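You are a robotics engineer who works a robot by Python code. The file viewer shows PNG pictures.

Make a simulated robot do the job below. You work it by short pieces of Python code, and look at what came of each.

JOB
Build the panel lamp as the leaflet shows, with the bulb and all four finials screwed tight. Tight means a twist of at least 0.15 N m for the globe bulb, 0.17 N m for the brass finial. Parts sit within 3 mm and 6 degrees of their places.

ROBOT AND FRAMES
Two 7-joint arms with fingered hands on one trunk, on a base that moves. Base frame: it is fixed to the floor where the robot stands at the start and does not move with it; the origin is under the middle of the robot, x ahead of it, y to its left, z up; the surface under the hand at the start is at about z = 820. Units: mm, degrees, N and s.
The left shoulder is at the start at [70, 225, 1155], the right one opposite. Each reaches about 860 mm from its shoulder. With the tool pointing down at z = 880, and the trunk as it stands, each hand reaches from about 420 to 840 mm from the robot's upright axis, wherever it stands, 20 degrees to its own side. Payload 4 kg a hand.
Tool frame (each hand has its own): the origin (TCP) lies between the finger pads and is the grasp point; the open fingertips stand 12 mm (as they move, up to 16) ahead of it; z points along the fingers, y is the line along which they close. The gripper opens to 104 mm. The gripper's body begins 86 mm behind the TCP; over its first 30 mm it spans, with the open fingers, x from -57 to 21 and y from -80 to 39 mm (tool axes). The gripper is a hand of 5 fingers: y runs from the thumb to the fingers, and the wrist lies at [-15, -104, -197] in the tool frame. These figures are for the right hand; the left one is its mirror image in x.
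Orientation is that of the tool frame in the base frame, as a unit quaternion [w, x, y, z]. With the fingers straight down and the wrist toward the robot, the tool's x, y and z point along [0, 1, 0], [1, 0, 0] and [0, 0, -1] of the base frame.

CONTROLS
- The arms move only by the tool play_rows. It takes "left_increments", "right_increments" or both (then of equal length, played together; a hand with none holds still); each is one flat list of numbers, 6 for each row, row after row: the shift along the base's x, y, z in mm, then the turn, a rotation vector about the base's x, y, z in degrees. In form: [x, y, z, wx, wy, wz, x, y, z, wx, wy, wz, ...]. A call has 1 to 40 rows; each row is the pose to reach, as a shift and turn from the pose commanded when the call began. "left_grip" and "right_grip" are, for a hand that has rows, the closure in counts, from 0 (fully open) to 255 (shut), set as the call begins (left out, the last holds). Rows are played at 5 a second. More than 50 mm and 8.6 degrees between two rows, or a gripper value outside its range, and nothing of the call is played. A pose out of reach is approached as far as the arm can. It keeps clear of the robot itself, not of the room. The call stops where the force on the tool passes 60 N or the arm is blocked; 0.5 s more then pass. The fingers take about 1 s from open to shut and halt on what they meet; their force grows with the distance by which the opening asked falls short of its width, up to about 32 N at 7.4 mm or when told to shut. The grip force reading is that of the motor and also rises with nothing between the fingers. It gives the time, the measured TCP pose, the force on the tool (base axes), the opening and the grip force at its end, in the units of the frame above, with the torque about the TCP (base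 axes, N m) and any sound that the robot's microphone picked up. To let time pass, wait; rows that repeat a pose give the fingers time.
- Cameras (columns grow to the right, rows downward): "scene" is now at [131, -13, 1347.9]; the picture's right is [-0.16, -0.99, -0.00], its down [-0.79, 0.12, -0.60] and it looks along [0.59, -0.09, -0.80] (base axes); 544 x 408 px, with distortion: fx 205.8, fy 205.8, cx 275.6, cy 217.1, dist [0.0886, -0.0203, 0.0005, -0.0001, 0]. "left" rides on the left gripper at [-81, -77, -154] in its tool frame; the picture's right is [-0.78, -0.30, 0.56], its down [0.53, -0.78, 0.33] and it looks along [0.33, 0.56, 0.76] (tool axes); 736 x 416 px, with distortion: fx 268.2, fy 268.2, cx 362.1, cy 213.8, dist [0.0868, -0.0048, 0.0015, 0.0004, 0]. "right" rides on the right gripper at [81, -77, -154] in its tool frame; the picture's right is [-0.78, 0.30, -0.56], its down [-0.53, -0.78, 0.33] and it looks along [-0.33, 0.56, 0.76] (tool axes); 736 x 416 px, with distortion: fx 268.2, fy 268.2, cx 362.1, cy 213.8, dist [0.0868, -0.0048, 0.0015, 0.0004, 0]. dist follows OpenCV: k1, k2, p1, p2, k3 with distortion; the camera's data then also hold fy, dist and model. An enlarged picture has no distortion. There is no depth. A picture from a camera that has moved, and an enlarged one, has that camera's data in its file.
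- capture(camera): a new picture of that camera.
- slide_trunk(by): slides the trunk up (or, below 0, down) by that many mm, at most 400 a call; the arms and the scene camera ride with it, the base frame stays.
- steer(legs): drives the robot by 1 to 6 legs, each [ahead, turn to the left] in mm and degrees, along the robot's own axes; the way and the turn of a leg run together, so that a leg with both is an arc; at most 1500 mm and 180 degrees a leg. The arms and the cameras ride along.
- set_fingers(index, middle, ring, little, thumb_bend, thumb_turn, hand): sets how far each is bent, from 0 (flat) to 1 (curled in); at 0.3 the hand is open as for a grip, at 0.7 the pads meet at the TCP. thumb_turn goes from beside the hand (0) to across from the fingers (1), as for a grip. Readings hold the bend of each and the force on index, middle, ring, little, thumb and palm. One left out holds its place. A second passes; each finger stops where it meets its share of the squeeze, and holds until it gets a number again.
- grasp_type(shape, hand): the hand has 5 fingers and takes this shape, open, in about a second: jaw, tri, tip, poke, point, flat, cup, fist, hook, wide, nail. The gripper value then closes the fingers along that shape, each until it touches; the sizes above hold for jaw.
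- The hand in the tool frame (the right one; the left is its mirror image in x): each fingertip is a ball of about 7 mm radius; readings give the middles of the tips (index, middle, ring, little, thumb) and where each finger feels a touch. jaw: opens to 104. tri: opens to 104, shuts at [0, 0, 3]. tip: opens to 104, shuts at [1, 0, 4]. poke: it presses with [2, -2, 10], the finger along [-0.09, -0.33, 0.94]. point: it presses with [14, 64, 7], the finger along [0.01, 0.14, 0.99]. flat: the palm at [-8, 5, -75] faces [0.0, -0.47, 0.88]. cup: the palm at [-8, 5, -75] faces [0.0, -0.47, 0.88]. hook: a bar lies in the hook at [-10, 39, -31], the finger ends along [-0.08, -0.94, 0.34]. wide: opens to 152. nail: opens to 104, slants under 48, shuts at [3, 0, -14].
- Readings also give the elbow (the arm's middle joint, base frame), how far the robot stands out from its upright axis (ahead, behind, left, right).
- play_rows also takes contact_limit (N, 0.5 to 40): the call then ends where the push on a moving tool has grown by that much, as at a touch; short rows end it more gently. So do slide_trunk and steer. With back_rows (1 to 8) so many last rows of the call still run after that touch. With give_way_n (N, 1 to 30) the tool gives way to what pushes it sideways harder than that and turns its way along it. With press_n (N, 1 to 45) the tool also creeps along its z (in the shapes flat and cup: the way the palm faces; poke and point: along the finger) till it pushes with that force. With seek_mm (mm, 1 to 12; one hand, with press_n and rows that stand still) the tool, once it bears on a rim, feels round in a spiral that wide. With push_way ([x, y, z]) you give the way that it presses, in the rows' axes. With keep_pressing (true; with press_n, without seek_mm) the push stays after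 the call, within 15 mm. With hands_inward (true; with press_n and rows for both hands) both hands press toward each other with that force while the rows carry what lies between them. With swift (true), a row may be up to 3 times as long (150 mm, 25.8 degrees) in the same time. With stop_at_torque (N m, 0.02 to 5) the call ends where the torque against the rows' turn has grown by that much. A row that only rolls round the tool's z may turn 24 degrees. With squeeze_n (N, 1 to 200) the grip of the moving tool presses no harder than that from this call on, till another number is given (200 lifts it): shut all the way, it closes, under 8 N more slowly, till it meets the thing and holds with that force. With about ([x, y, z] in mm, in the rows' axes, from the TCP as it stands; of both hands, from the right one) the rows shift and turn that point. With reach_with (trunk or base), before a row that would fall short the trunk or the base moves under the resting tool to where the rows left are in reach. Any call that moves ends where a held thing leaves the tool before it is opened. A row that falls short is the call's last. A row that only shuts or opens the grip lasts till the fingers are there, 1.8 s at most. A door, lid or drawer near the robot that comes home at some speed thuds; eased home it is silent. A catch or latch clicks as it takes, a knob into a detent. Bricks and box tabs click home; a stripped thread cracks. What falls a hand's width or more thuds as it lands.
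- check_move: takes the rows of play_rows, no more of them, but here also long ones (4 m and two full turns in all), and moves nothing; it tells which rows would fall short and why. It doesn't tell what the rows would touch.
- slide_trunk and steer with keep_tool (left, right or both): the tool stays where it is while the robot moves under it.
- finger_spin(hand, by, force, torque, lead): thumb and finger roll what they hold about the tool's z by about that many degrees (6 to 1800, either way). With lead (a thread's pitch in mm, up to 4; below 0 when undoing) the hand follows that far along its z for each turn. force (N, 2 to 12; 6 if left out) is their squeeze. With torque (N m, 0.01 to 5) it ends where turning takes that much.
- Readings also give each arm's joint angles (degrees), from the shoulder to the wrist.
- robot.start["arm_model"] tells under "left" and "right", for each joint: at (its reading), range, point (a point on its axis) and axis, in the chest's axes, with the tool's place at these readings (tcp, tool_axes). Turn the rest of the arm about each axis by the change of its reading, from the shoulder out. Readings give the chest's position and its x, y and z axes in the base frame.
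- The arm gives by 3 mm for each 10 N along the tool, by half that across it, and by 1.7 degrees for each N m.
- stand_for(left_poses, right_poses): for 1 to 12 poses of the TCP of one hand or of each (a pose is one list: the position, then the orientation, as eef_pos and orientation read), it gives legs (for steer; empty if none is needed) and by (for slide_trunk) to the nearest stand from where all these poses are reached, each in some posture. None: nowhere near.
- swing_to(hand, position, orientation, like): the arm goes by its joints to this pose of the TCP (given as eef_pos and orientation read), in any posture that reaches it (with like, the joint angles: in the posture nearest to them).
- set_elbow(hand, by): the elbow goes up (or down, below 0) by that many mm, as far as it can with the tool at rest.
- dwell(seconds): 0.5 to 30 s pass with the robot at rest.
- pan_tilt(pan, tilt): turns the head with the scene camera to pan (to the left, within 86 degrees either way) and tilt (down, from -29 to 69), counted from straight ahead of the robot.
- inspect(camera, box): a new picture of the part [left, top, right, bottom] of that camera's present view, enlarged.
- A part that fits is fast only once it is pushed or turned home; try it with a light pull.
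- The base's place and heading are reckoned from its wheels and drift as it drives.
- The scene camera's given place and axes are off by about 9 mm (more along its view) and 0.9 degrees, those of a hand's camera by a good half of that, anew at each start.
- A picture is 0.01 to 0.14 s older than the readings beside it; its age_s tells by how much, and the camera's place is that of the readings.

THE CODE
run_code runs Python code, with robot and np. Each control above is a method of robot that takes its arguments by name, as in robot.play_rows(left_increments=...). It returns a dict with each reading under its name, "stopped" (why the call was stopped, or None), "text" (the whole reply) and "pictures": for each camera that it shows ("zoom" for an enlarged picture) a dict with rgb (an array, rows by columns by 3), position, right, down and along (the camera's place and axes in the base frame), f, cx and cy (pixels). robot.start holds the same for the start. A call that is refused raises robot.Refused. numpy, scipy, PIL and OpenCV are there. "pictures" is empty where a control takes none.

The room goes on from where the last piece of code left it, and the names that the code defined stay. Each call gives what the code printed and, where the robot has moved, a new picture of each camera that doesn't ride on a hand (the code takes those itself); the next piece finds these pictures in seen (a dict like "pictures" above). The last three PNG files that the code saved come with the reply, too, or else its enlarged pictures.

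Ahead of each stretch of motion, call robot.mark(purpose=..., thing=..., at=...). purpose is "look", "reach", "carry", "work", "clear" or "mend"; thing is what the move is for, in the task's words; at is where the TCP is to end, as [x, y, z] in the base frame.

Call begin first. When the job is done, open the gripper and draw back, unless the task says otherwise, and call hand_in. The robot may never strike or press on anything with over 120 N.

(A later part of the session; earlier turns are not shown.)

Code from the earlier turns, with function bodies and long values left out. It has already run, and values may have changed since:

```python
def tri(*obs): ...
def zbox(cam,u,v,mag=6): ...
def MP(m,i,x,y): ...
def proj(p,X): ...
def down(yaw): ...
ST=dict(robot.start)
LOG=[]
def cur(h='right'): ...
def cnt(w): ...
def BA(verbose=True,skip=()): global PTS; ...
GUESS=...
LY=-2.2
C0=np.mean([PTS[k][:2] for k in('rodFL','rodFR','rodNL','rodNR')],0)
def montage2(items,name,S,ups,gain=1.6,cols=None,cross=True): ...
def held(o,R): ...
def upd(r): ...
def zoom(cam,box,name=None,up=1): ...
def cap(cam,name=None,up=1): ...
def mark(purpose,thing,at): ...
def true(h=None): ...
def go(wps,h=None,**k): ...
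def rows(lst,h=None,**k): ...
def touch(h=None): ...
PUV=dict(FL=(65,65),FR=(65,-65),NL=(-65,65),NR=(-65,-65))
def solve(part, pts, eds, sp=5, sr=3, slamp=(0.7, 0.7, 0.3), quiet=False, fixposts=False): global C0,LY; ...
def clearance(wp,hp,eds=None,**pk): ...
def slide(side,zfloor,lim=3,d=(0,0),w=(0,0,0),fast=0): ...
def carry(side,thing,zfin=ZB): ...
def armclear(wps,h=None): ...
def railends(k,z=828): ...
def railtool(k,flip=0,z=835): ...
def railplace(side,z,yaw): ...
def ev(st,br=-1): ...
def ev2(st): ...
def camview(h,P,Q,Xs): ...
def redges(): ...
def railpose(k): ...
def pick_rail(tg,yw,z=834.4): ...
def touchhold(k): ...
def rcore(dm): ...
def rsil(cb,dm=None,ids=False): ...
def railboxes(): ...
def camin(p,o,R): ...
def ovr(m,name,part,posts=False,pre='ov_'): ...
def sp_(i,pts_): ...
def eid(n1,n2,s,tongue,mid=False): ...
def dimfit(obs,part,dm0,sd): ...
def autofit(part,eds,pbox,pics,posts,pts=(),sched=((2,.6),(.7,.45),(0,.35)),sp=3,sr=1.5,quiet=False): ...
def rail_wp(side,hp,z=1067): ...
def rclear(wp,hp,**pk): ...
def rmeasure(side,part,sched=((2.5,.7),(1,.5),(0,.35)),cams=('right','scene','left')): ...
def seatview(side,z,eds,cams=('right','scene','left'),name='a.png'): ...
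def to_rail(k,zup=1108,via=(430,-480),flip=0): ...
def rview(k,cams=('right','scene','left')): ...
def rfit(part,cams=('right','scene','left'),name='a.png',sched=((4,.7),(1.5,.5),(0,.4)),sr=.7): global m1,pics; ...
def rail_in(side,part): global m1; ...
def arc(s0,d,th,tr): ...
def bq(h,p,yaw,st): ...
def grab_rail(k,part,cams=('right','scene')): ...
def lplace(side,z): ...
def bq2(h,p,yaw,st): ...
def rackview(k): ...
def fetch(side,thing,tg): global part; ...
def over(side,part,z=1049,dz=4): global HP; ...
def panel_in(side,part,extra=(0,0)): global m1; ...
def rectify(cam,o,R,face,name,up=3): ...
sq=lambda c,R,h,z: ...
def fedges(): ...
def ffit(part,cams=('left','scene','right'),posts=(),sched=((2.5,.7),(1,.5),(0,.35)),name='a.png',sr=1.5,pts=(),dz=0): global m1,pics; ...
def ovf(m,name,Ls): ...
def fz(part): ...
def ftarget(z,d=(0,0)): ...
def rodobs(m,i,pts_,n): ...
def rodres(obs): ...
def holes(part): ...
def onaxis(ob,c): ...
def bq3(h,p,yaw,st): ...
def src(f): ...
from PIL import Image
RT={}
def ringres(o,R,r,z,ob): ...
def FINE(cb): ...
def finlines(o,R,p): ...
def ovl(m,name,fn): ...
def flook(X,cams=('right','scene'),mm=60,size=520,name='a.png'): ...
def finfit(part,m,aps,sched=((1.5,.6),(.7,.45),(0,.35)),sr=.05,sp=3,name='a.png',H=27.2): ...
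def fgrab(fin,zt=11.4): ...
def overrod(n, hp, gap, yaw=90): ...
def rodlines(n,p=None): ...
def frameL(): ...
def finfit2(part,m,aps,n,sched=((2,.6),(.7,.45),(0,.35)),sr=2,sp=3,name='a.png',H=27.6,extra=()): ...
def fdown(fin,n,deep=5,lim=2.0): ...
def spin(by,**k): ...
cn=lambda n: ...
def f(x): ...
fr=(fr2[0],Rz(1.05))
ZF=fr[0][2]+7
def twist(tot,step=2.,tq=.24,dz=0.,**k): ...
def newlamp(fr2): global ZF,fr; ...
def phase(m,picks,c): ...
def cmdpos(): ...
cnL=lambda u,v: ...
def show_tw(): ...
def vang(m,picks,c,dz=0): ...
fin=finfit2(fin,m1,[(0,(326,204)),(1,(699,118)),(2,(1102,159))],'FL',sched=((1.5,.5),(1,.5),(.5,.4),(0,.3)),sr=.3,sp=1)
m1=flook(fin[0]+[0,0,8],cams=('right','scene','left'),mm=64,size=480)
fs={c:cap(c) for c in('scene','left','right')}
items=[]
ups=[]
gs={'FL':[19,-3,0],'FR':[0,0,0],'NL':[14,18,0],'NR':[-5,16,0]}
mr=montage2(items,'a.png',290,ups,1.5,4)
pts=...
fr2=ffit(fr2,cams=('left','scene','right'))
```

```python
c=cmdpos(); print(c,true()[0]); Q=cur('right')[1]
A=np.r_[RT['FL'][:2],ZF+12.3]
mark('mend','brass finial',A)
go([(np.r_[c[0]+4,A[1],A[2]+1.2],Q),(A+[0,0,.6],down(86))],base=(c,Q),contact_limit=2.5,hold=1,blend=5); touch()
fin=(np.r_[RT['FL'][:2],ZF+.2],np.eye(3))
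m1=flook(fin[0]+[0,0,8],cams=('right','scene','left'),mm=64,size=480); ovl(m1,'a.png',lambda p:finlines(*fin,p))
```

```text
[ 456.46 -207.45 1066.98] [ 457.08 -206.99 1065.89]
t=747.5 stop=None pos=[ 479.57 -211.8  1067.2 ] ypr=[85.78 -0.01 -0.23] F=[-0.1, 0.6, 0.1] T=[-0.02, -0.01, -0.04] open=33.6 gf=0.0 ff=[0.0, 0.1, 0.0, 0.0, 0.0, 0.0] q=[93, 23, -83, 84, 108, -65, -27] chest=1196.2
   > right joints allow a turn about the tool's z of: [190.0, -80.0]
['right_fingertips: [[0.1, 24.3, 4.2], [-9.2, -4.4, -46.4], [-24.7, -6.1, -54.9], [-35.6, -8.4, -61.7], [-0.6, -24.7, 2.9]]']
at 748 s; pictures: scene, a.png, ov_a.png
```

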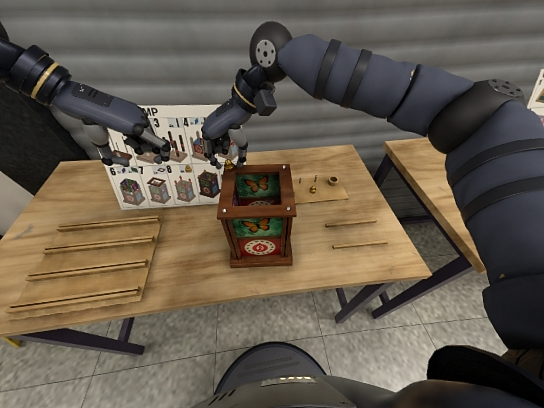

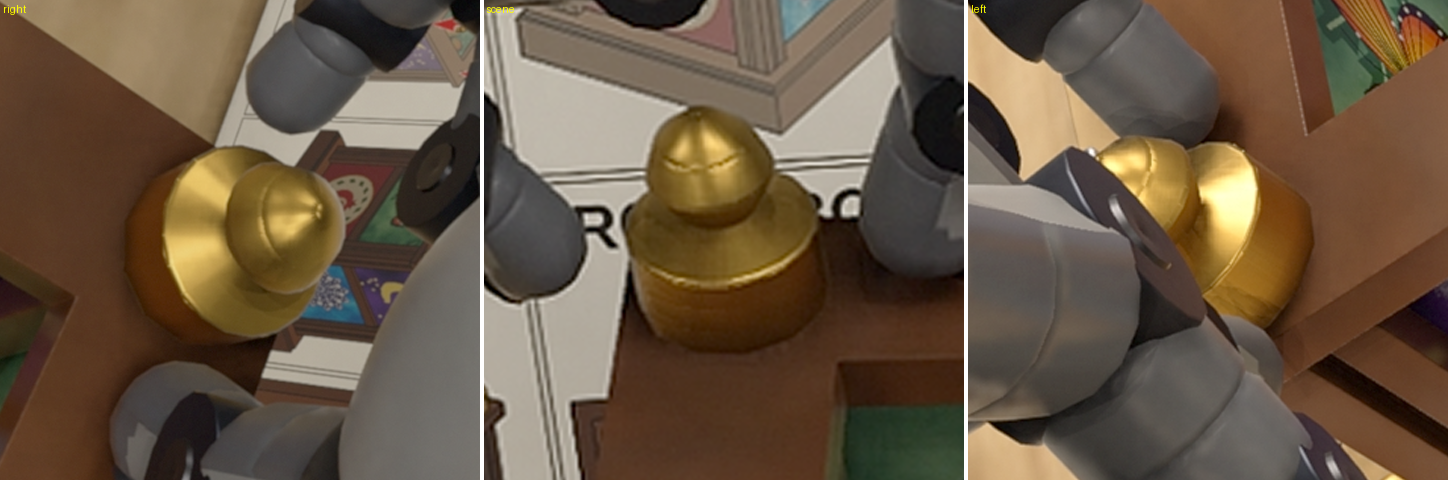

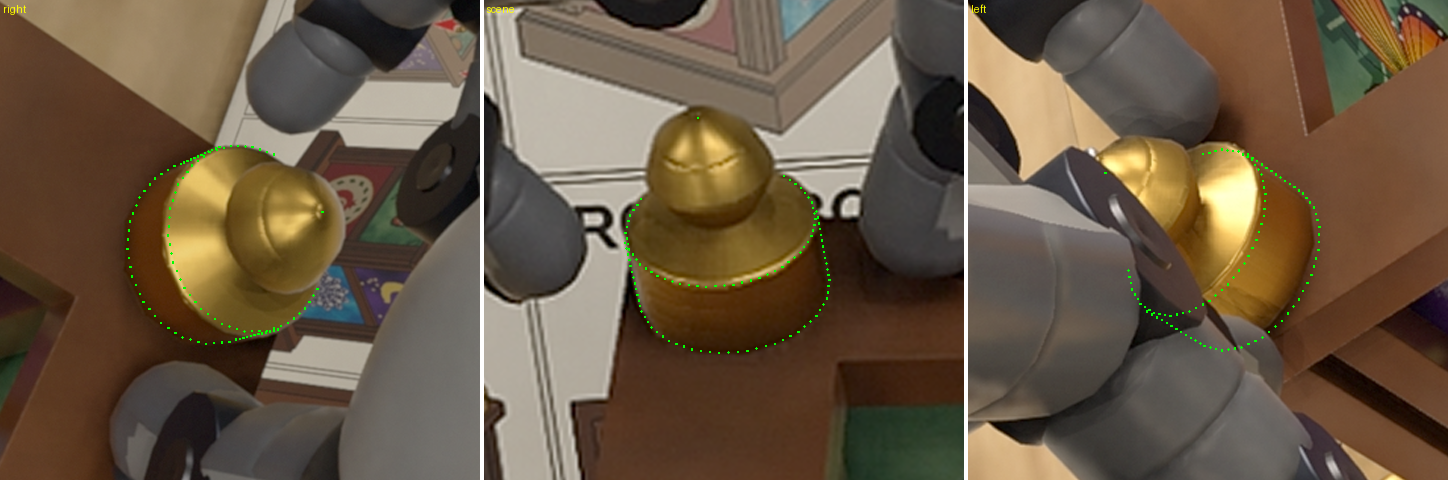

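```python
fin=finfit2(fin,m1,[(0,(319,210)),(1,(698,115))],'FL',sched=((1.5,.5),(1,.5),(.5,.4),(0,.3)),sr=.3,sp=1); print(cmdpos())
m2=flook(fin[0]+[0,0,6],cams=('right','left'),mm=36,size=720,name='b.png')
```

```text
lamp [ 405.87 -268.71] -6.87 posts {'FL': [-0.0, -0.0, -0.0], 'FR': [0.0, 0.0, -0.0], 'NL': [0.0, -0.0, 0.0], 'NR': [-0.0, -0.0, -0.0]} 
 views [('left', [-0.09, 0.78, -0.4, 0.03, 0.02, -0.06]), ('right', [0.79, 0.46, -0.15, -0.0, -0.02, 0.05]), ('scene', [0.08, -0.05, -0.01, 0.0, -0.0, -0.0])]
 pts res [0.25 0.34]
 edges {('left', 'part'): (34, 0.11), ('left', 'lamp'): (452, 0.04), ('right', 'part'): (80, 0.16), ('right', 'lamp'): (156, 0.05), ('scene', 'part'): (27, 0.13), ('scene', 'lamp'): (555, 0.12)}
finial [ 478.63 -212.22 1053.62] from rod tip [ 0.24  0.01 -7.38] tilt [-0.7 -0.1] in tool [-0.33  0.   12.79] TCP [ 478.25 -212.21 1066.41]
[ 478.56 -211.97 1066.16]
at 748 s; pictures: scene, ov_a.png, b.png
```

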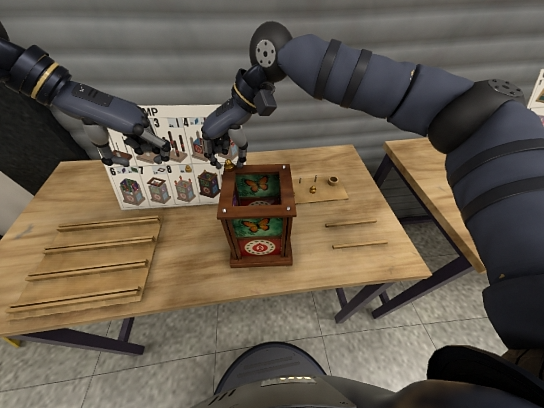

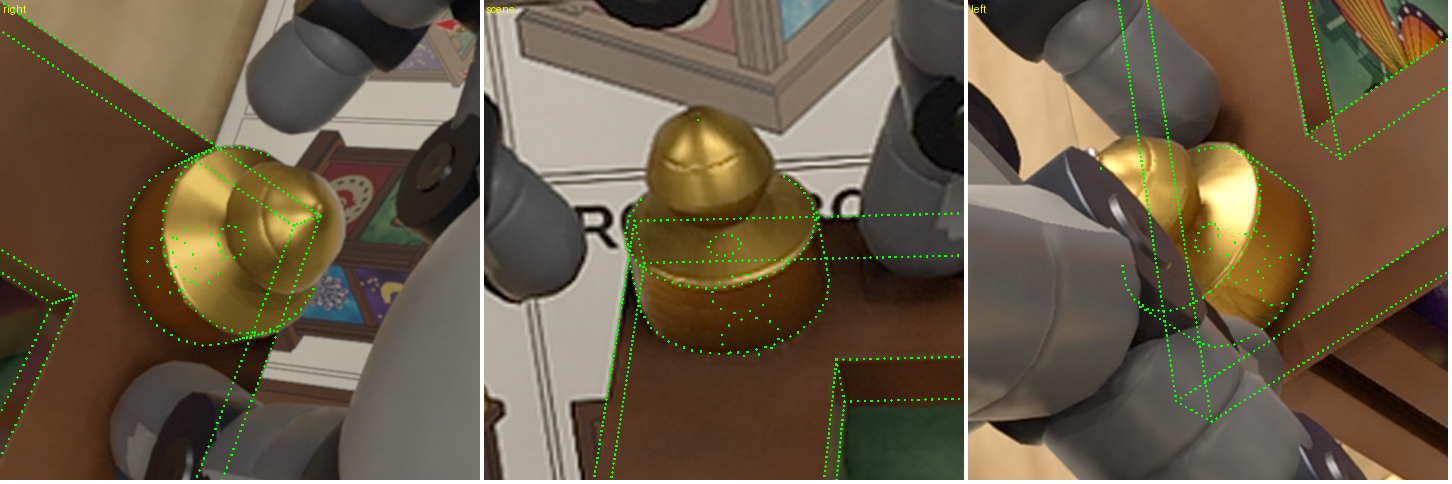

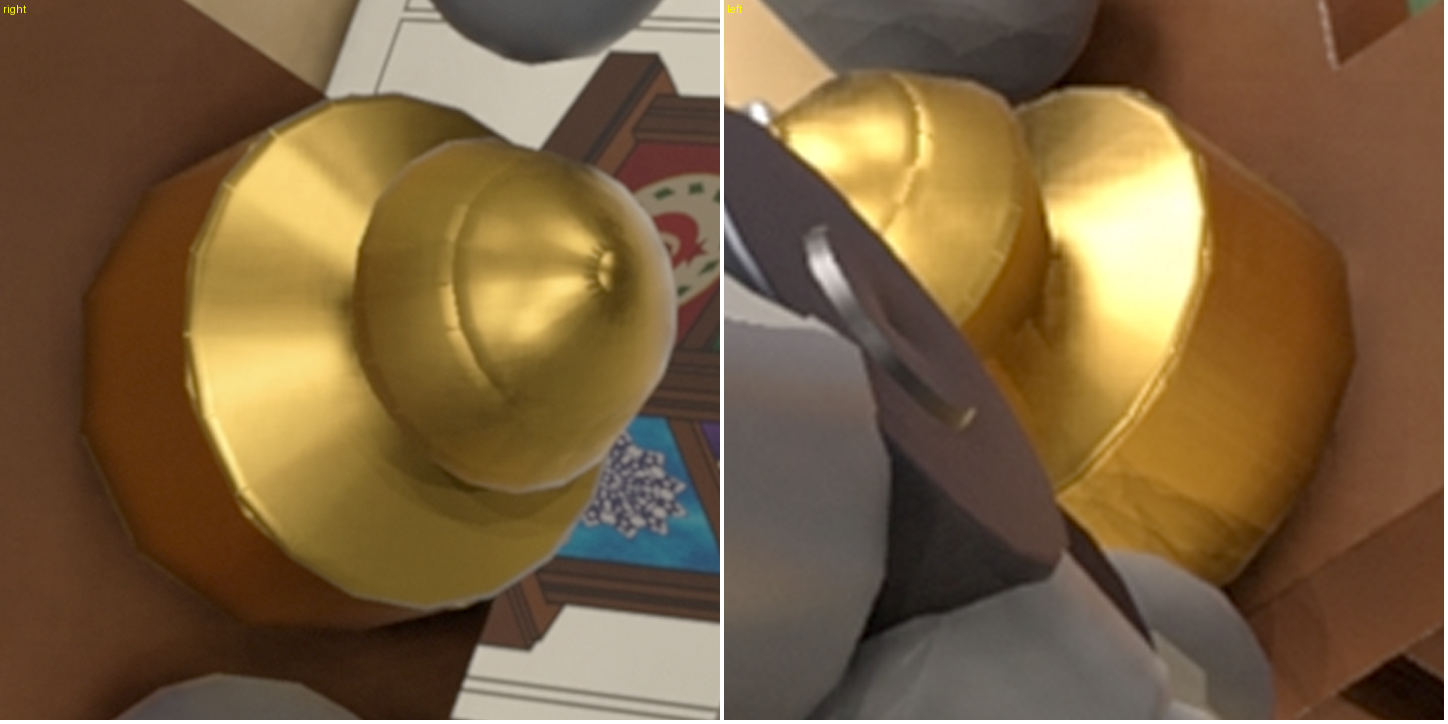

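```python
phase(m2,[(0,(153,186)),(0,(84,298)),(0,(82,432)),(0,(135,550)),(0,(240,618)),(1,(1342,258)),(1,(1355,357))],fin[0])
def axT(c):
    P=cur('right')[0]; F=np.array(ST['right_contact_force']); r_=(P[:2]-c[:2])/1000
    return round(ST['right_wrist_torque'][2]+r_[0]*F[1]-r_[1]*F[0],3)
mark('work','brass finial',true()[0])
rows([[0,0,-.5]]*3,grip=255,squeeze_n=7,quiet=True); show_tw()
for i in range(3):
    rows([[0,0,0,0,0,-2.5*j] for j in (1,2,3,4)],press_n=1.5,quiet=True); show_tw(); print('   about axis',axT(fin[0]),'gf',ST['right_grasp_force'],'t',ST['t'])
    if np.hypot(*ST['right_contact_force'][:2])>4.5 or ST['stopped'] or abs(cur('right')[0][2]-ZF-12.2)>2: break
m1=flook(fin[0]+[0,0,8],cams=('right','scene','left'),mm=56,size=480)
```

```text
vertex angles mod 30 [ 7.5 10.7 11.   9.5  9.9 10.9 11.4] mean 10.2
   yaw 85.65978819656276 pos [ 480.06 -212.3  1066.7 ] Tz -0.04 F [1.4, -0.7, -0.1] ff [6.2, 0.1, 0.0, 0.1, 6.5, 0.0] 
   tips [[0.9, 16.8, 3.9], [-9.5, -3.6, -52.9], [0.2, -17.5, 3.1]] touch [[0.8, 11.7, 2.9], None, None, None, [0.6, -11.9, 1.5]] stop None
   yaw 75.66178936279572 pos [ 478.37 -211.78 1064.2 ] Tz 0.05 F [0.4, -0.8, -0.7] ff [3.4, 0.0, 0.0, 0.0, 3.7, 0.0] 
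   tips [[1.8, 12.6, 2.7], [-8.6, -2.1, -58.9], [0.7, -13.6, 2.9]] touch [[0.7, 12.2, 3.8], None, None, None, [0.0, -12.3, 1.2]] stop None
   about axis 0.05 gf 7.1 t 750.4
   yaw 65.78788203230943 pos [ 478.17 -211.88 1064.6 ] Tz -0.01 F [0.0, 0.7, 2.1] ff [0.1, 0.0, 0.0, 0.1, 0.0, 0.1] 
   tips [[1.6, 13.3, 4.1], [-8.3, -2.0, -57.4], [-2.1, -15.0, 3.0]] touch None stop None
   about axis -0.01 gf 6.8 t 751.6
   yaw 55.974546187043714 pos [ 477.26 -212.47 1064.4 ] Tz 0.04 F [-0.9, 0.0, 0.2] ff [5.1, 0.0, 0.0, 0.0, 4.9, 0.1] 
   tips [[0.8, 13.2, 2.8], [-8.1, -1.6, -59.2], [-1.3, -13.6, 2.7]] touch [[0.5, 10.7, 2.9], None, None, None, [-0.5, -11.7, 1.1]] stop None
   about axis 0.04 gf 6.8 t 752.8
at 753 s; pictures: scene, a.png
```

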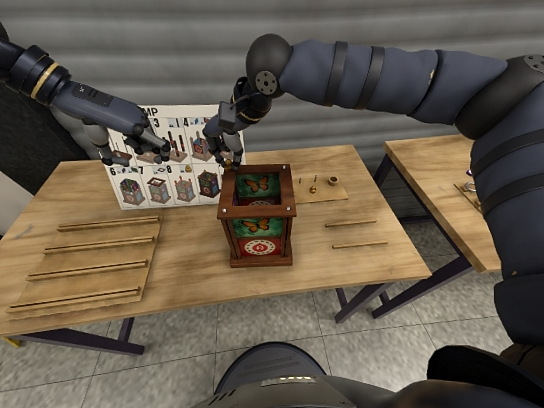

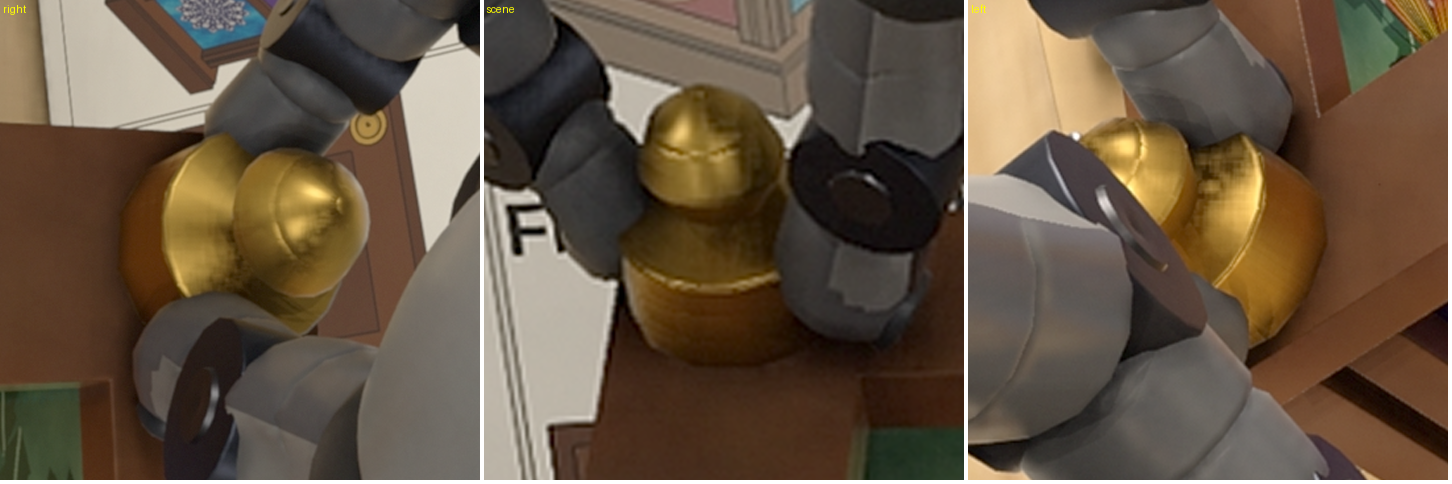

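```python
c=cmdpos(); print(c); Q=cur('right')[1]
A=np.r_[fin[0][:2],ZF+13.2]
mark('mend','brass finial',A)
rows([[0,0,0]]*2,grip=cnt(32),quiet=True)
c=cmdpos(); print(c)
go([(A+[0,0,.5],down(70)),(A,down(88))],base=(c,Q),hold=1); touch()
m1=flook(fin[0]+[0,0,8],cams=('right','scene','left'),mm=64,size=480); ovl(m1,'a.png',lambda p:finlines(*fin,p))
```

```text
[ 477.55 -212.71 1063.84]
[ 478.06 -212.58 1063.93]
t=755.7 stop=None pos=[ 477.76 -212.37 1067.8 ] ypr=[87.61  0.1  -0.46] F=[0.3, 0.3, -0.3] T=[-0.02, -0.01, 0.03] open=33.0 gf=0.0 ff=[0.0, 0.0, 0.0, 0.1, 0.0, 0.1] q=[92, 22, -81, 83, 108, -67, -29] chest=1196.2
   > right joints allow a turn about the tool's z of: [190.0, -80.0]
['right_fingertips: [[0.2, 21.8, 3.7], [-8.7, -3.5, -46.9], [-25.5, -7.4, -56.4], [-35.7, -8.5, -62.1], [-0.6, -24.0, 2.7]]']
at 756 s; pictures: scene, a.png, ov_a.png
```

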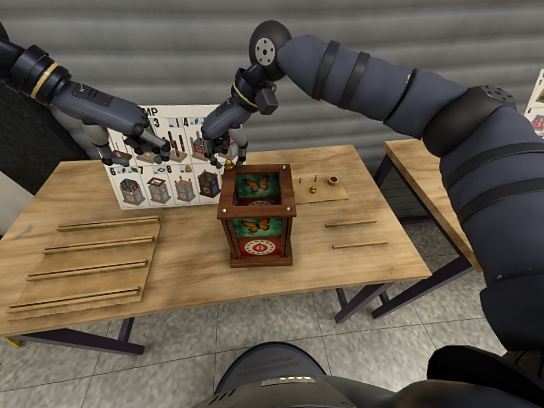

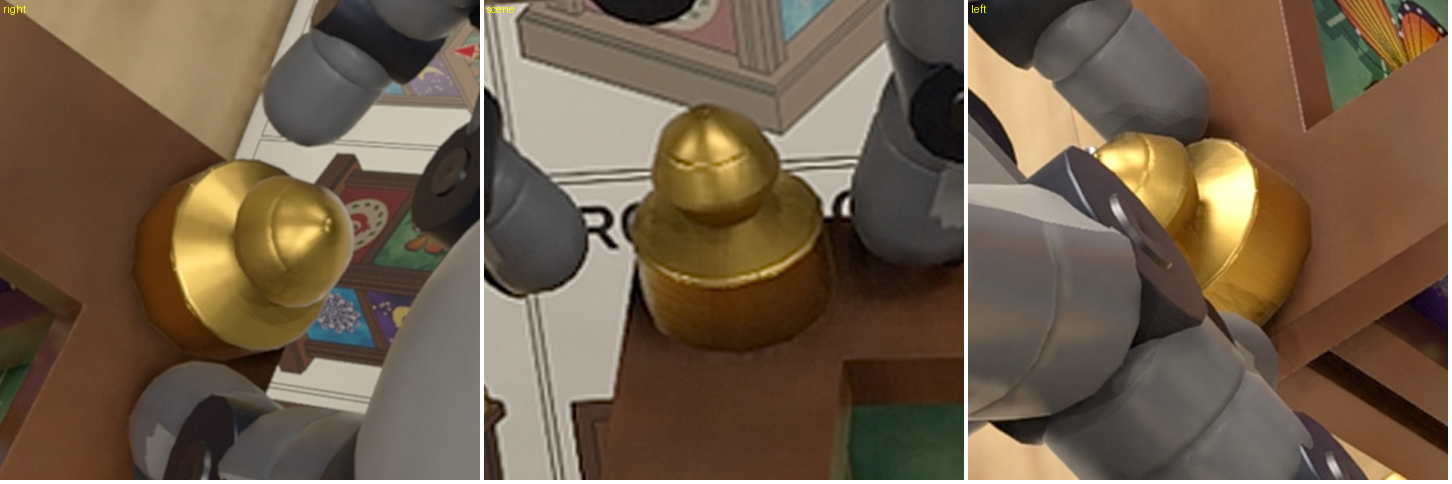

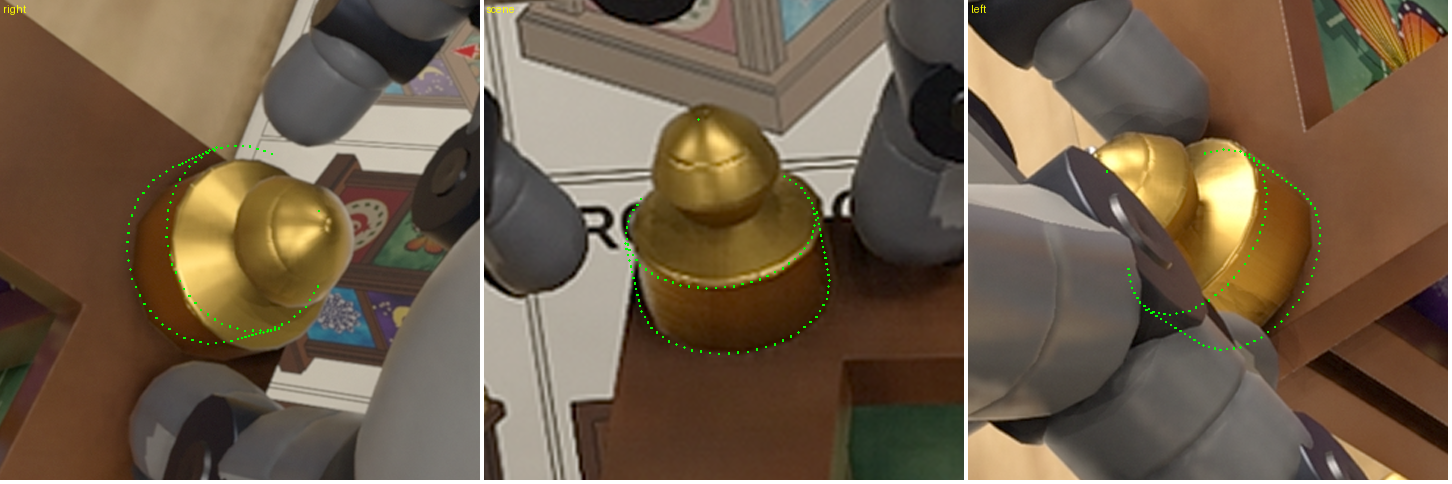

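```python
fin=solve(fin,[('part',np.array([0,0,27.6]),MP(m1,0,327,222)),('part',np.array([0,0,27.6]),MP(m1,1,704,114))],[],sp=.5,sr=.1,slamp=(.001,.001,.001),fixposts=True,quiet=True)
fin=finfit2(fin,m1,[(0,(327,222)),(1,(704,114))],'FL',sched=((1.5,.5),(1,.5),(.5,.4),(0,.3)),sr=.3,sp=1); print(cmdpos())
```

```text
lamp [ 405.87 -268.71] -6.87 posts {'FL': [-0.0, -0.0, -0.0], 'FR': [0.0, 0.0, -0.0], 'NL': [0.0, -0.0, 0.0], 'NR': [-0.0, -0.0, -0.0]} 
 views [('left', [-0.85, 1.27, -0.31, 0.04, 0.03, 0.14]), ('right', [-1.27, 0.78, 0.22, -0.0, -0.01, 0.06]), ('scene', [-0.03, 0.25, -0.0, 0.01, 0.0, 0.02])]
 pts res [0.23 0.16]
 edges {('left', 'part'): (32, 0.1), ('left', 'lamp'): (460, 0.05), ('right', 'part'): (76, 0.11), ('right', 'lamp'): (129, 0.07), ('scene', 'part'): (31, 0.19), ('scene', 'lamp'): (568, 0.14)}
finial [ 478.91 -212.67 1053.46] from rod tip [ 0.51 -0.44 -7.54] tilt [-1.3  0. ] in tool [-0.19 -0.74 13.66] TCP [ 478.65 -211.96 1067.12]
[ 478.9  -211.69 1066.7 ]
at 756 s; pictures: scene, ov_a.png
```

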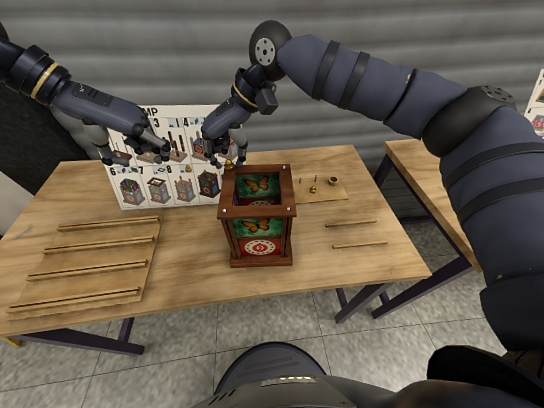

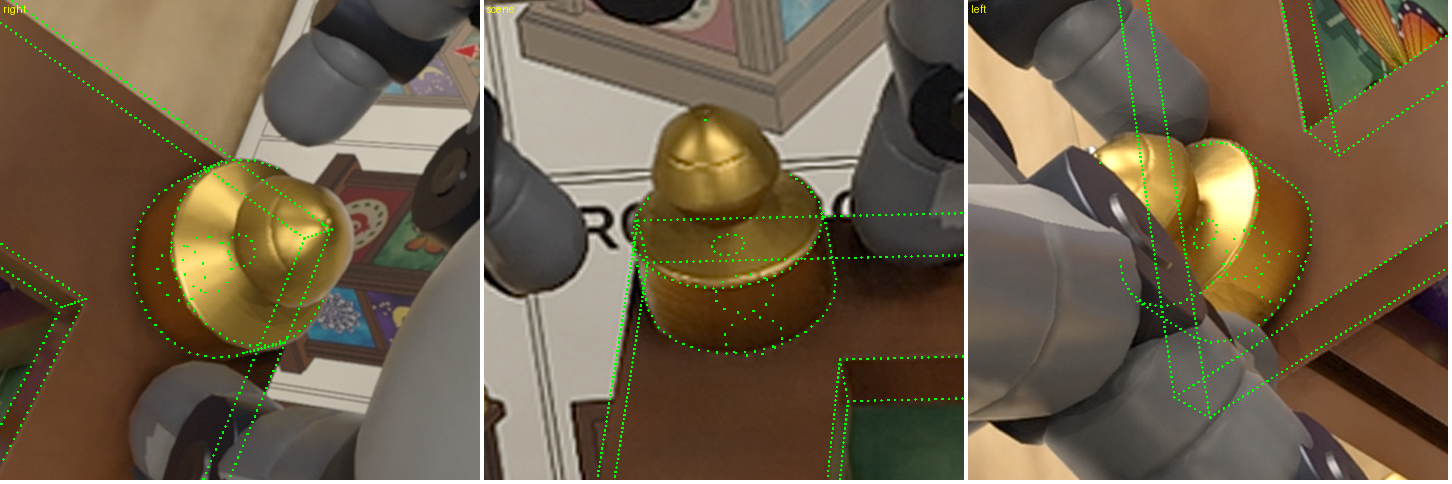

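```python
mark('work','brass finial',true()[0])
rows([[0,0,0]]*3,grip=255,squeeze_n=7,quiet=True); show_tw()
for i in range(3):
    rows([[0,0,0,0,0,-2.5*j] for j in (1,2,3,4)],quiet=True); show_tw(); print('   about axis',axT(fin[0]),'gf',ST['right_grasp_force'],'t',ST['t'])
    ft=np.array(ST['right_fingertips'])
    if np.hypot(*ST['right_contact_force'][:2])>4.5 or ST['stopped'] or abs(cur('right')[0][2]-ZF-13.4)>2.2 or np.linalg.norm(ft[0]-ft[4])<28.5: break
m1=flook(fin[0]+[0,0,8],cams=('right','scene','left'),mm=56,size=480)
```

```text
yaw 87.72495702471899 pos [ 477.66 -212.47 1067.6 ] Tz 0.03 F [0.6, 0.2, 0.1] ff [6.3, 0.0, 0.1, 0.0, 6.8, 0.0] 
   tips [[0.9, 15.9, 4.4], [-8.9, -3.6, -56.8], [-0.6, -17.6, 3.2]] touch [[1.1, 11.4, 3.3], None, None, None, [1.0, -13.3, 2.7]] stop None
   yaw 77.73693274107681 pos [ 477.36 -212.37 1068.  ] Tz 0.04 F [0.2, -0.8, -0.9] ff [6.0, 0.0, 0.0, 0.0, 6.4, 0.0] 
   tips [[0.9, 15.1, 4.2], [-9.5, -2.1, -59.0], [-0.4, -18.6, 2.8]] touch [[-0.3, 11.0, 3.3], None, None, None, [-1.0, -13.0, 3.5]] stop None
   about axis 0.041 gf 6.8 t 758.9
   yaw 67.65331315792794 pos [ 479.67 -211.9  1066.  ] Tz 0.04 F [2.3, -1.5, 0.5] ff [5.4, 0.0, 0.0, 0.1, 7.3, 0.0] 
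   tips [[0.9, 15.1, 4.2], [-9.5, -2.1, -59.0], [-0.4, -18.6, 2.8]] touch [[0.7, 10.9, 3.2], None, None, None, [-0.1, -13.3, 2.9]] stop None
   about axis 0.037 gf 7.3 t 760.0
   yaw 57.89462916990173 pos [ 479.17 -211.69 1065.6 ] Tz 0.08 F [0.4, -2.5, 0.3] ff [5.8, 0.1, 0.1, 0.0, 7.8, 0.1] 
   tips [[0.9, 15.1, 4.2], [-9.5, -2.1, -59.0], [0.6, -19.5, 3.7]] touch [[0.9, 10.0, 1.8], None, None, None, [-1.2, -12.8, 1.8]] stop None
   about axis 0.079 gf 6.9 t 761.4
at 761 s; pictures: scene, a.png
```

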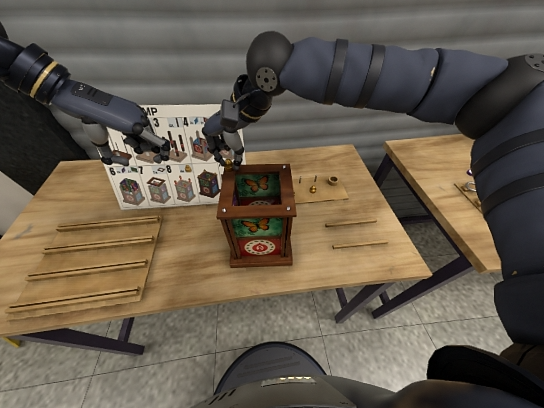

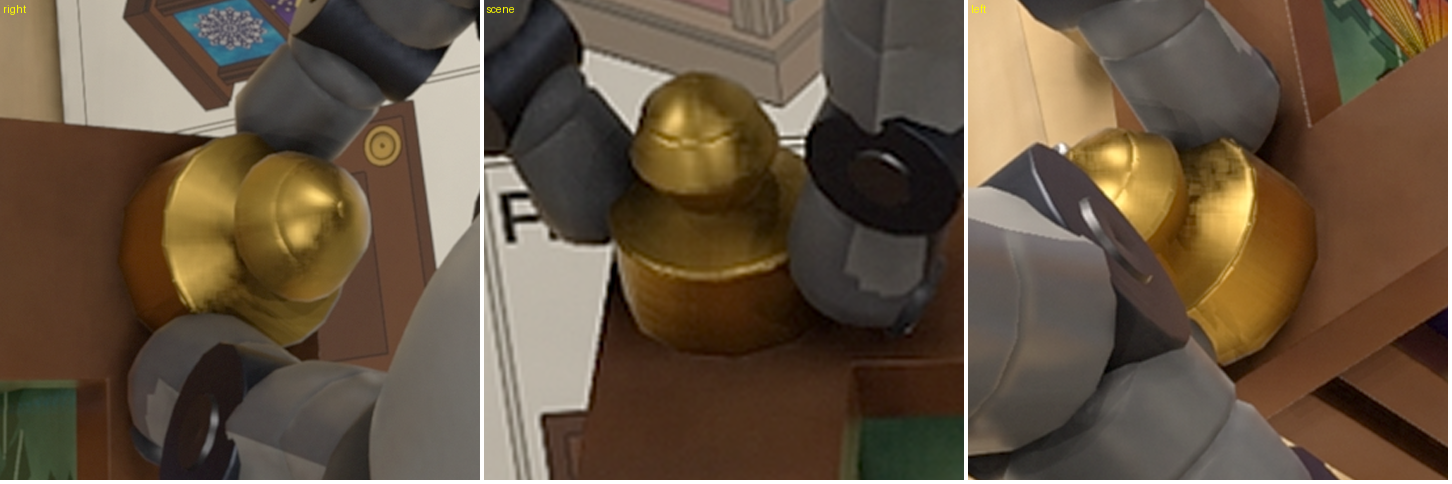

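```python
ma=flook(fin[0]+[0,0,6],cams=('right','left'),mm=36,size=600,name='a.png')
rows([[0,0,.1*j,0,0,-2.5*j] for j in range(1,7)],quiet=True); show_tw(); print('   about axis',axT(fin[0]),'gf',ST['right_grasp_force'],'t',ST['t'])
mb=flook(fin[0]+[0,0,6],cams=('right','left'),mm=36,size=600,name='b.png')
```

```text
yaw 42.916904886675724 pos [ 478.08 -210.78 1066.4 ] Tz 0.05 F [-2.1, 0.9, 0.2] ff [5.3, 0.0, 0.0, 0.0, 5.2, 0.1] 
   tips [[0.9, 15.1, 4.2], [-9.5, -2.1, -59.0], [3.6, -18.1, 3.2]] touch [[0.3, 11.0, 3.2], None, None, None, [1.9, -11.8, 3.1]] stop None
   about axis 0.053 gf 3.2 t 763.0
at 763 s; pictures: scene, a.png, b.png
```

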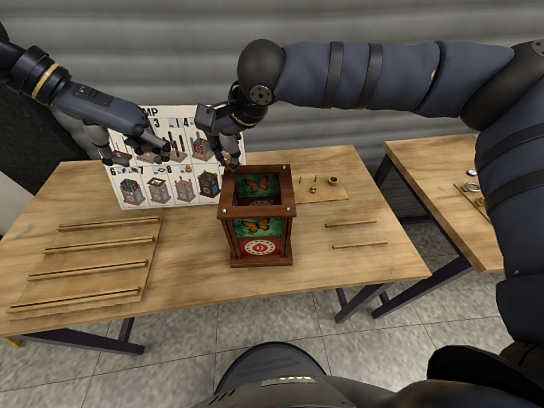

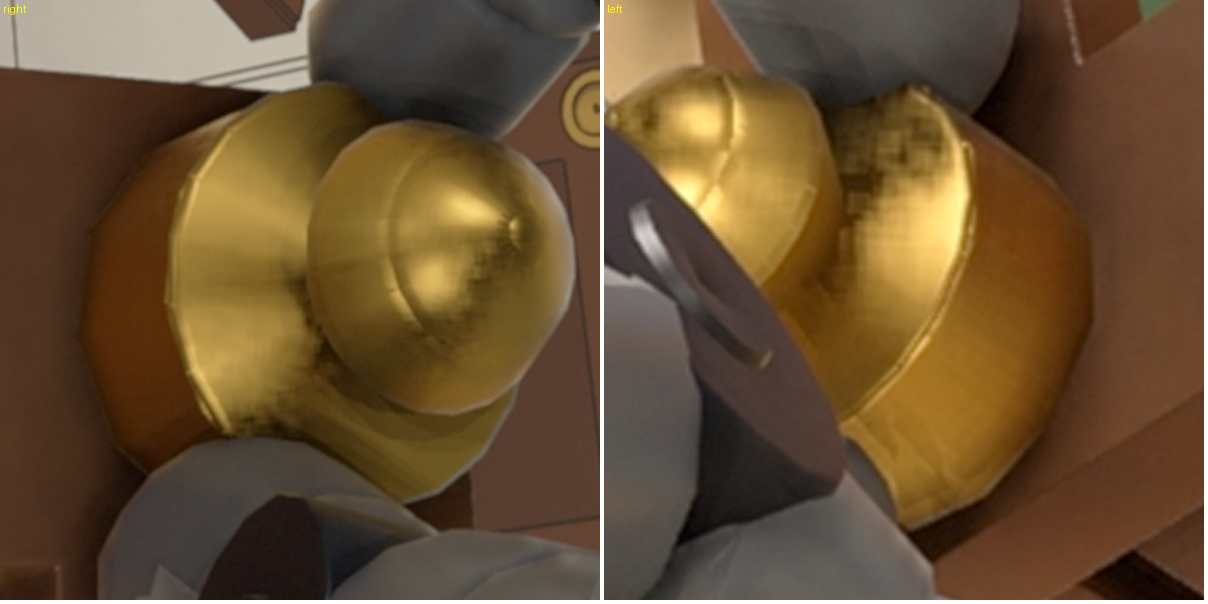

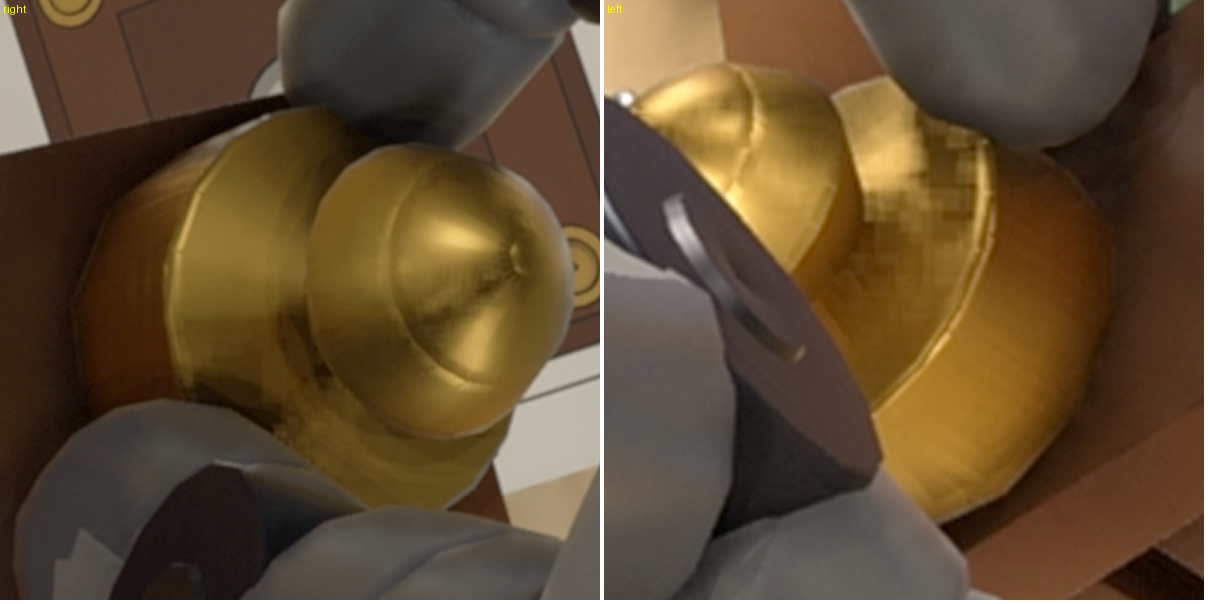

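```python
for i in range(4):
    r=upd(robot.dwell(seconds=0.5)); print(r['t'],r['right_wrist_torque'],r['right_mean force'],r['right_finger forces'],r['right_fingertips'][0],r['right_fingertips'][4],r['right_grasp_force'],axT(fin[0]))
out=[]
for l in LOG:
    for h in('left','right'):
        if h+'_finger forces' in l and l['t']<520:
            N=sum(l[h+'_finger forces'][:5]); F=np.array(l[h+'_contact_force'])
            if N>4 and abs(F[2])/N>.2: out.append((l['t'],h,l[h+'_shape'],round(N,1),F.tolist(),round(abs(F[2])/N,2)))
for o_ in out: print(o_)
```

```text
763.5 [0.01, 0.03, 0.01] [-2.73, 0.98, -0.06] [4.2, 0.0, 0.0, 0.0, 5.5, 0.0] [0.5, 14.9, 3.7] [1.6, -18.6, 2.3] 6.7 0.015
764.0 [0.0, 0.01, -0.01] [-2.12, 1.0, -0.06] [5.6, 0.1, 0.0, 0.0, 6.9, 0.0] [0.5, 14.9, 3.7] [1.6, -18.6, 2.3] 7.4 -0.005
764.5 [-0.04, 0.07, -0.03] [-2.7, 1.37, -0.38] [6.0, 0.0, 0.0, 0.0, 7.2, 0.0] [0.7, 14.9, 4.4] [1.6, -18.6, 2.3] 6.8 -0.026
765.0 [-0.04, 0.03, -0.03] [-2.51, 1.48, -0.58] [5.7, 0.0, 0.0, 0.1, 7.0, 0.0] [0.7, 14.9, 4.4] [1.6, -18.6, 2.3] 7.1 -0.027
(122.0, 'right', 'tip', 5.3, [0.5, -0.4, -1.3], np.float64(0.25))
(407.1, 'left', 'tri', 12.5, [0.0, -0.8, 2.6], np.float64(0.21))
(491.2, 'left', 'nail', 17.9, [-0.2, 1.3, 3.8], np.float64(0.21))
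at 765 s; pictures: scene
```

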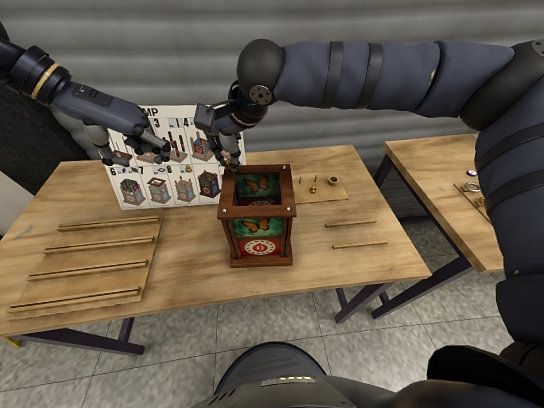

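```python
mark('mend','brass finial',true()[0])
rows([[0,0,0]]*2,grip=cnt(32),quiet=True)
c=cmdpos(); Q=cur('right')[1]; print(c,true()[0])
A=np.r_[fin[0][:2]+[.6,.6],ZF+13.6]
go([(A+[0,0,.5],down(70)),(A,down(100))],base=(c,Q),hold=1,w=8); touch()
m1=flook(fin[0]+[0,0,8],cams=('right','scene','left'),mm=64,size=480,name='b.png'); mk=m1
fr2=ffit(fr,cams=('left','scene','right'),name='c.png'); newlamp(fr2); m1=mk
fin=(np.r_[RT['FL'][:2],ZF+.1],np.eye(3)); ovl(m1,'b.png',lambda p:finlines(*fin,p))
Image.open('b.png').save('b.png'); Image.open('ov_c.png').save('ov_c.png')
```

```text
[ 478.87 -211.89 1067.77] [ 479.27 -211.62 1067.56]
t=769.1 stop=None pos=[ 479.07 -211.29 1066.4 ] ypr=[100.    -0.48   0.31] F=[0.5, -0.9, 0.0] T=[-0.03, -0.01, 0.01] open=30.6 gf=0.0 ff=[0.1, 0.0, 0.0, 0.2, 0.0, 0.0] q=[92, 18, -80, 75, 115, -74, -45] chest=1193.9
   > right joints allow a turn about the tool's z of: [200.0, -60.0]
['right_fingertips: [[0.0, 23.0, 3.5], [-8.1, -4.0, -48.7], [-25.6, -7.1, -56.2], [-37.2, -8.9, -62.3], [0.1, -23.7, 3.2]]']
lamp [ 405.87 -268.71] -6.87 posts {'FL': [-0.0, -0.0, -0.0], 'FR': [0.0, 0.0, -0.0], 'NL': [0.0, -0.0, 0.0], 'NR': [-0.0, -0.0, -0.0]} 
 views [('left', [-0.73, 0.57, -0.13, -0.05, 0.01, -0.06]), ('right', [-0.24, 0.26, -0.08, -0.02, -0.06, 0.16]), ('scene', [0.06, -0.05, 0.01, 0.0, -0.0, -0.01])]
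 edges {('left', 'part'): (609, 0.05), ('right', 'part'): (273, 0.05), ('scene', 'part'): (760, 0.12)}
frame [ 405.67 -270.05 1046.57] [-0.14  0.05 -7.22] hold [ 82.79 -44.11  21.56]
part in lamp [  -0.04   -1.35 1046.57] rot [-0.14  0.04 -0.35]
at 769 s; pictures: scene, ov_b.png, b.png, ov_c.png
```

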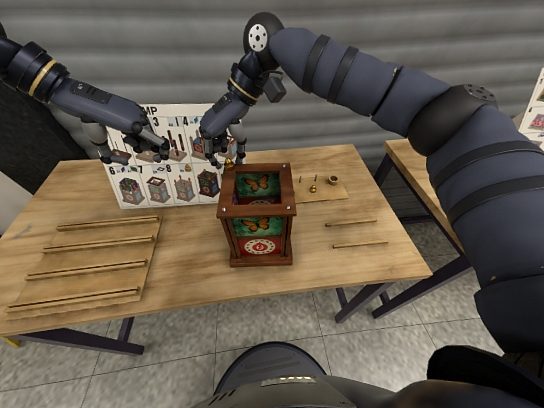

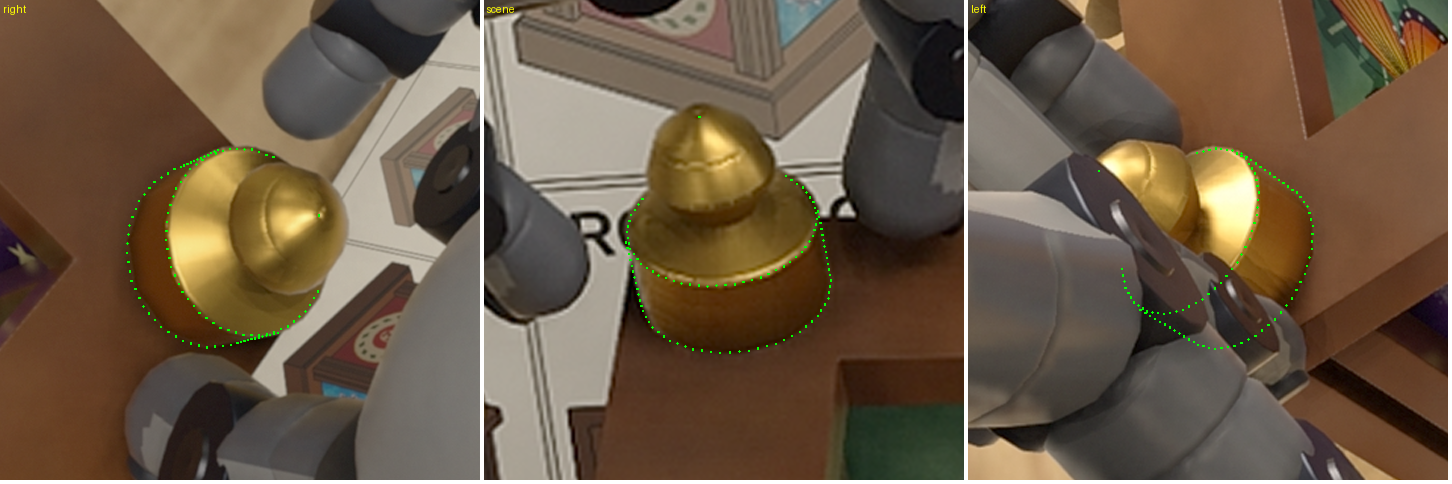

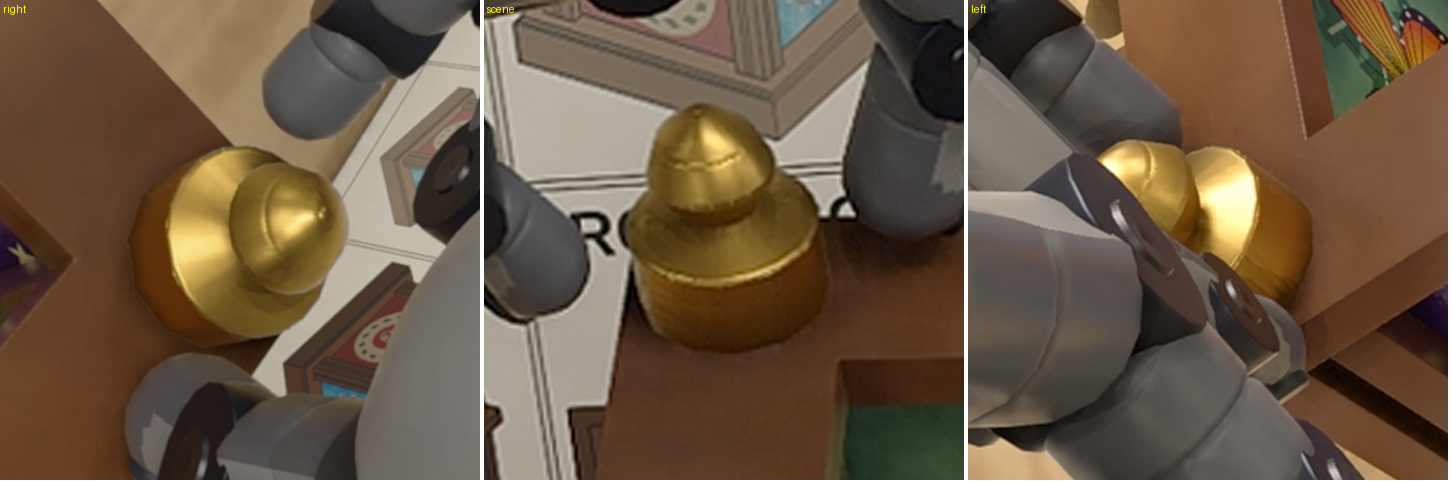

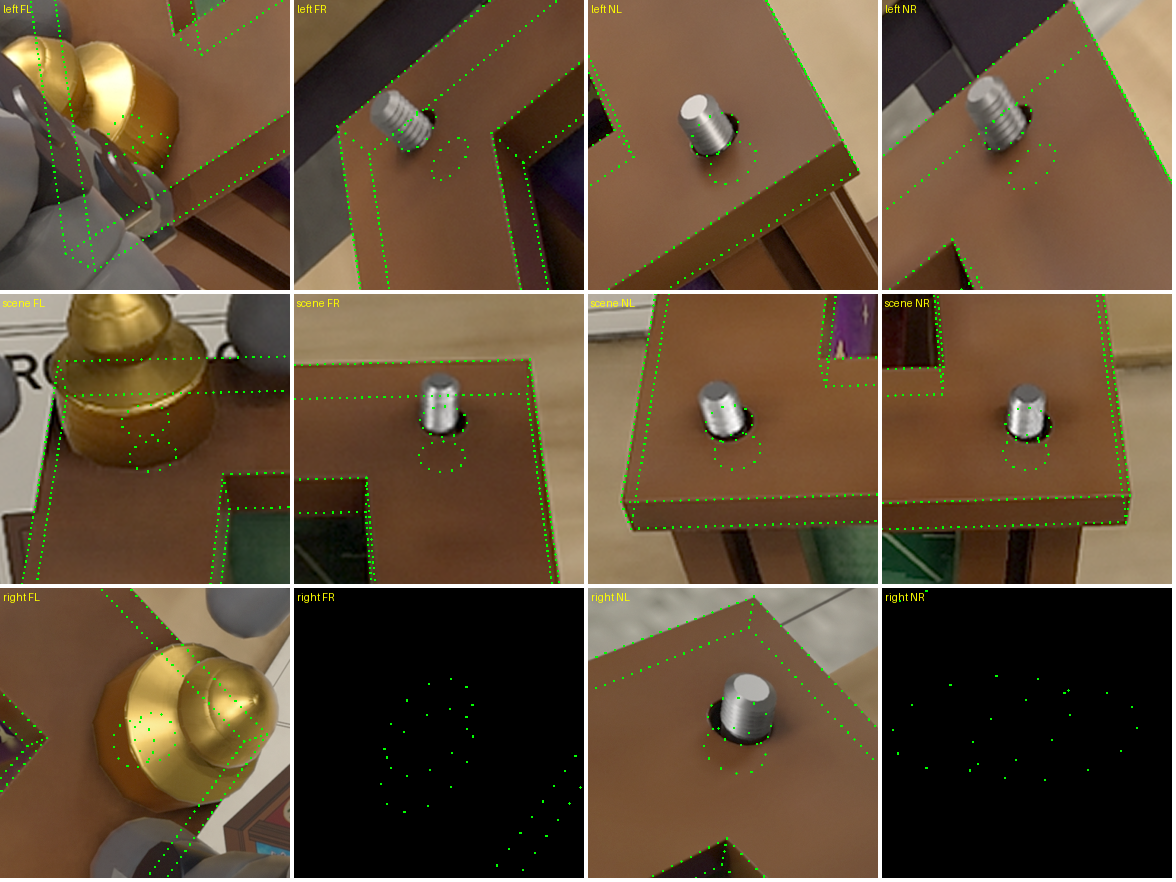

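```python
print(held(*fin)[0],true()[0],cmdpos())
e=np.r_[fin[0][:2],ZF+13.8]-true()[0]; print(e)
mark('work','brass finial',true()[0]+e)
rows([list(e)]*3,grip=255,squeeze_n=8,quiet=True); show_tw()
Q=cur('right')[1]; ax=Q[:,2]
r=rows([[0,0,0]+list(ax*a) for a in (10,25,42,57)],stop_at_torque=.19,quiet=True); show_tw(); print('   about axis',axT(fin[0]),'gf',ST['right_grasp_force'],'t',ST['t'])
m1=flook(fin[0]+[0,0,8],cams=('right','scene','left'),mm=56,size=480)
```

```text
[ 0.93 -0.64 13.69] [ 479.63 -212.06 1067.33] [ 479.11 -212.52 1066.77]
[-0.88 -0.88  0.02]
   yaw 99.88394621614466 pos [ 480.06 -212.6  1064.8 ] Tz 0.04 F [-1.3, 0.2, -0.2] ff [7.4, 0.0, 0.0, 0.1, 7.1, 0.0] 
   tips [[-0.3, 17.0, 4.5], [-8.1, -3.8, -50.2], [-0.7, -17.0, 3.2]] touch [[-0.4, 12.7, 3.0], None, None, None, [-0.4, -10.2, 3.2]] stop None
   yaw 42.66105149691071 pos [ 479.72 -215.7  1067.2 ] Tz 0.06 F [1.9, -4.1, 0.4] ff [5.8, 0.1, 0.1, 0.0, 8.4, 0.1] 
   tips [[0.7, 16.0, 4.6], [-7.4, -2.9, -59.9], [-2.6, -16.1, 2.2]] touch [[0.6, 12.3, 4.3], None, None, None, [-1.4, -10.9, 3.8]] stop None
   about axis 0.061 gf 7.8 t 771.5
at 771 s; pictures: scene, a.png
```

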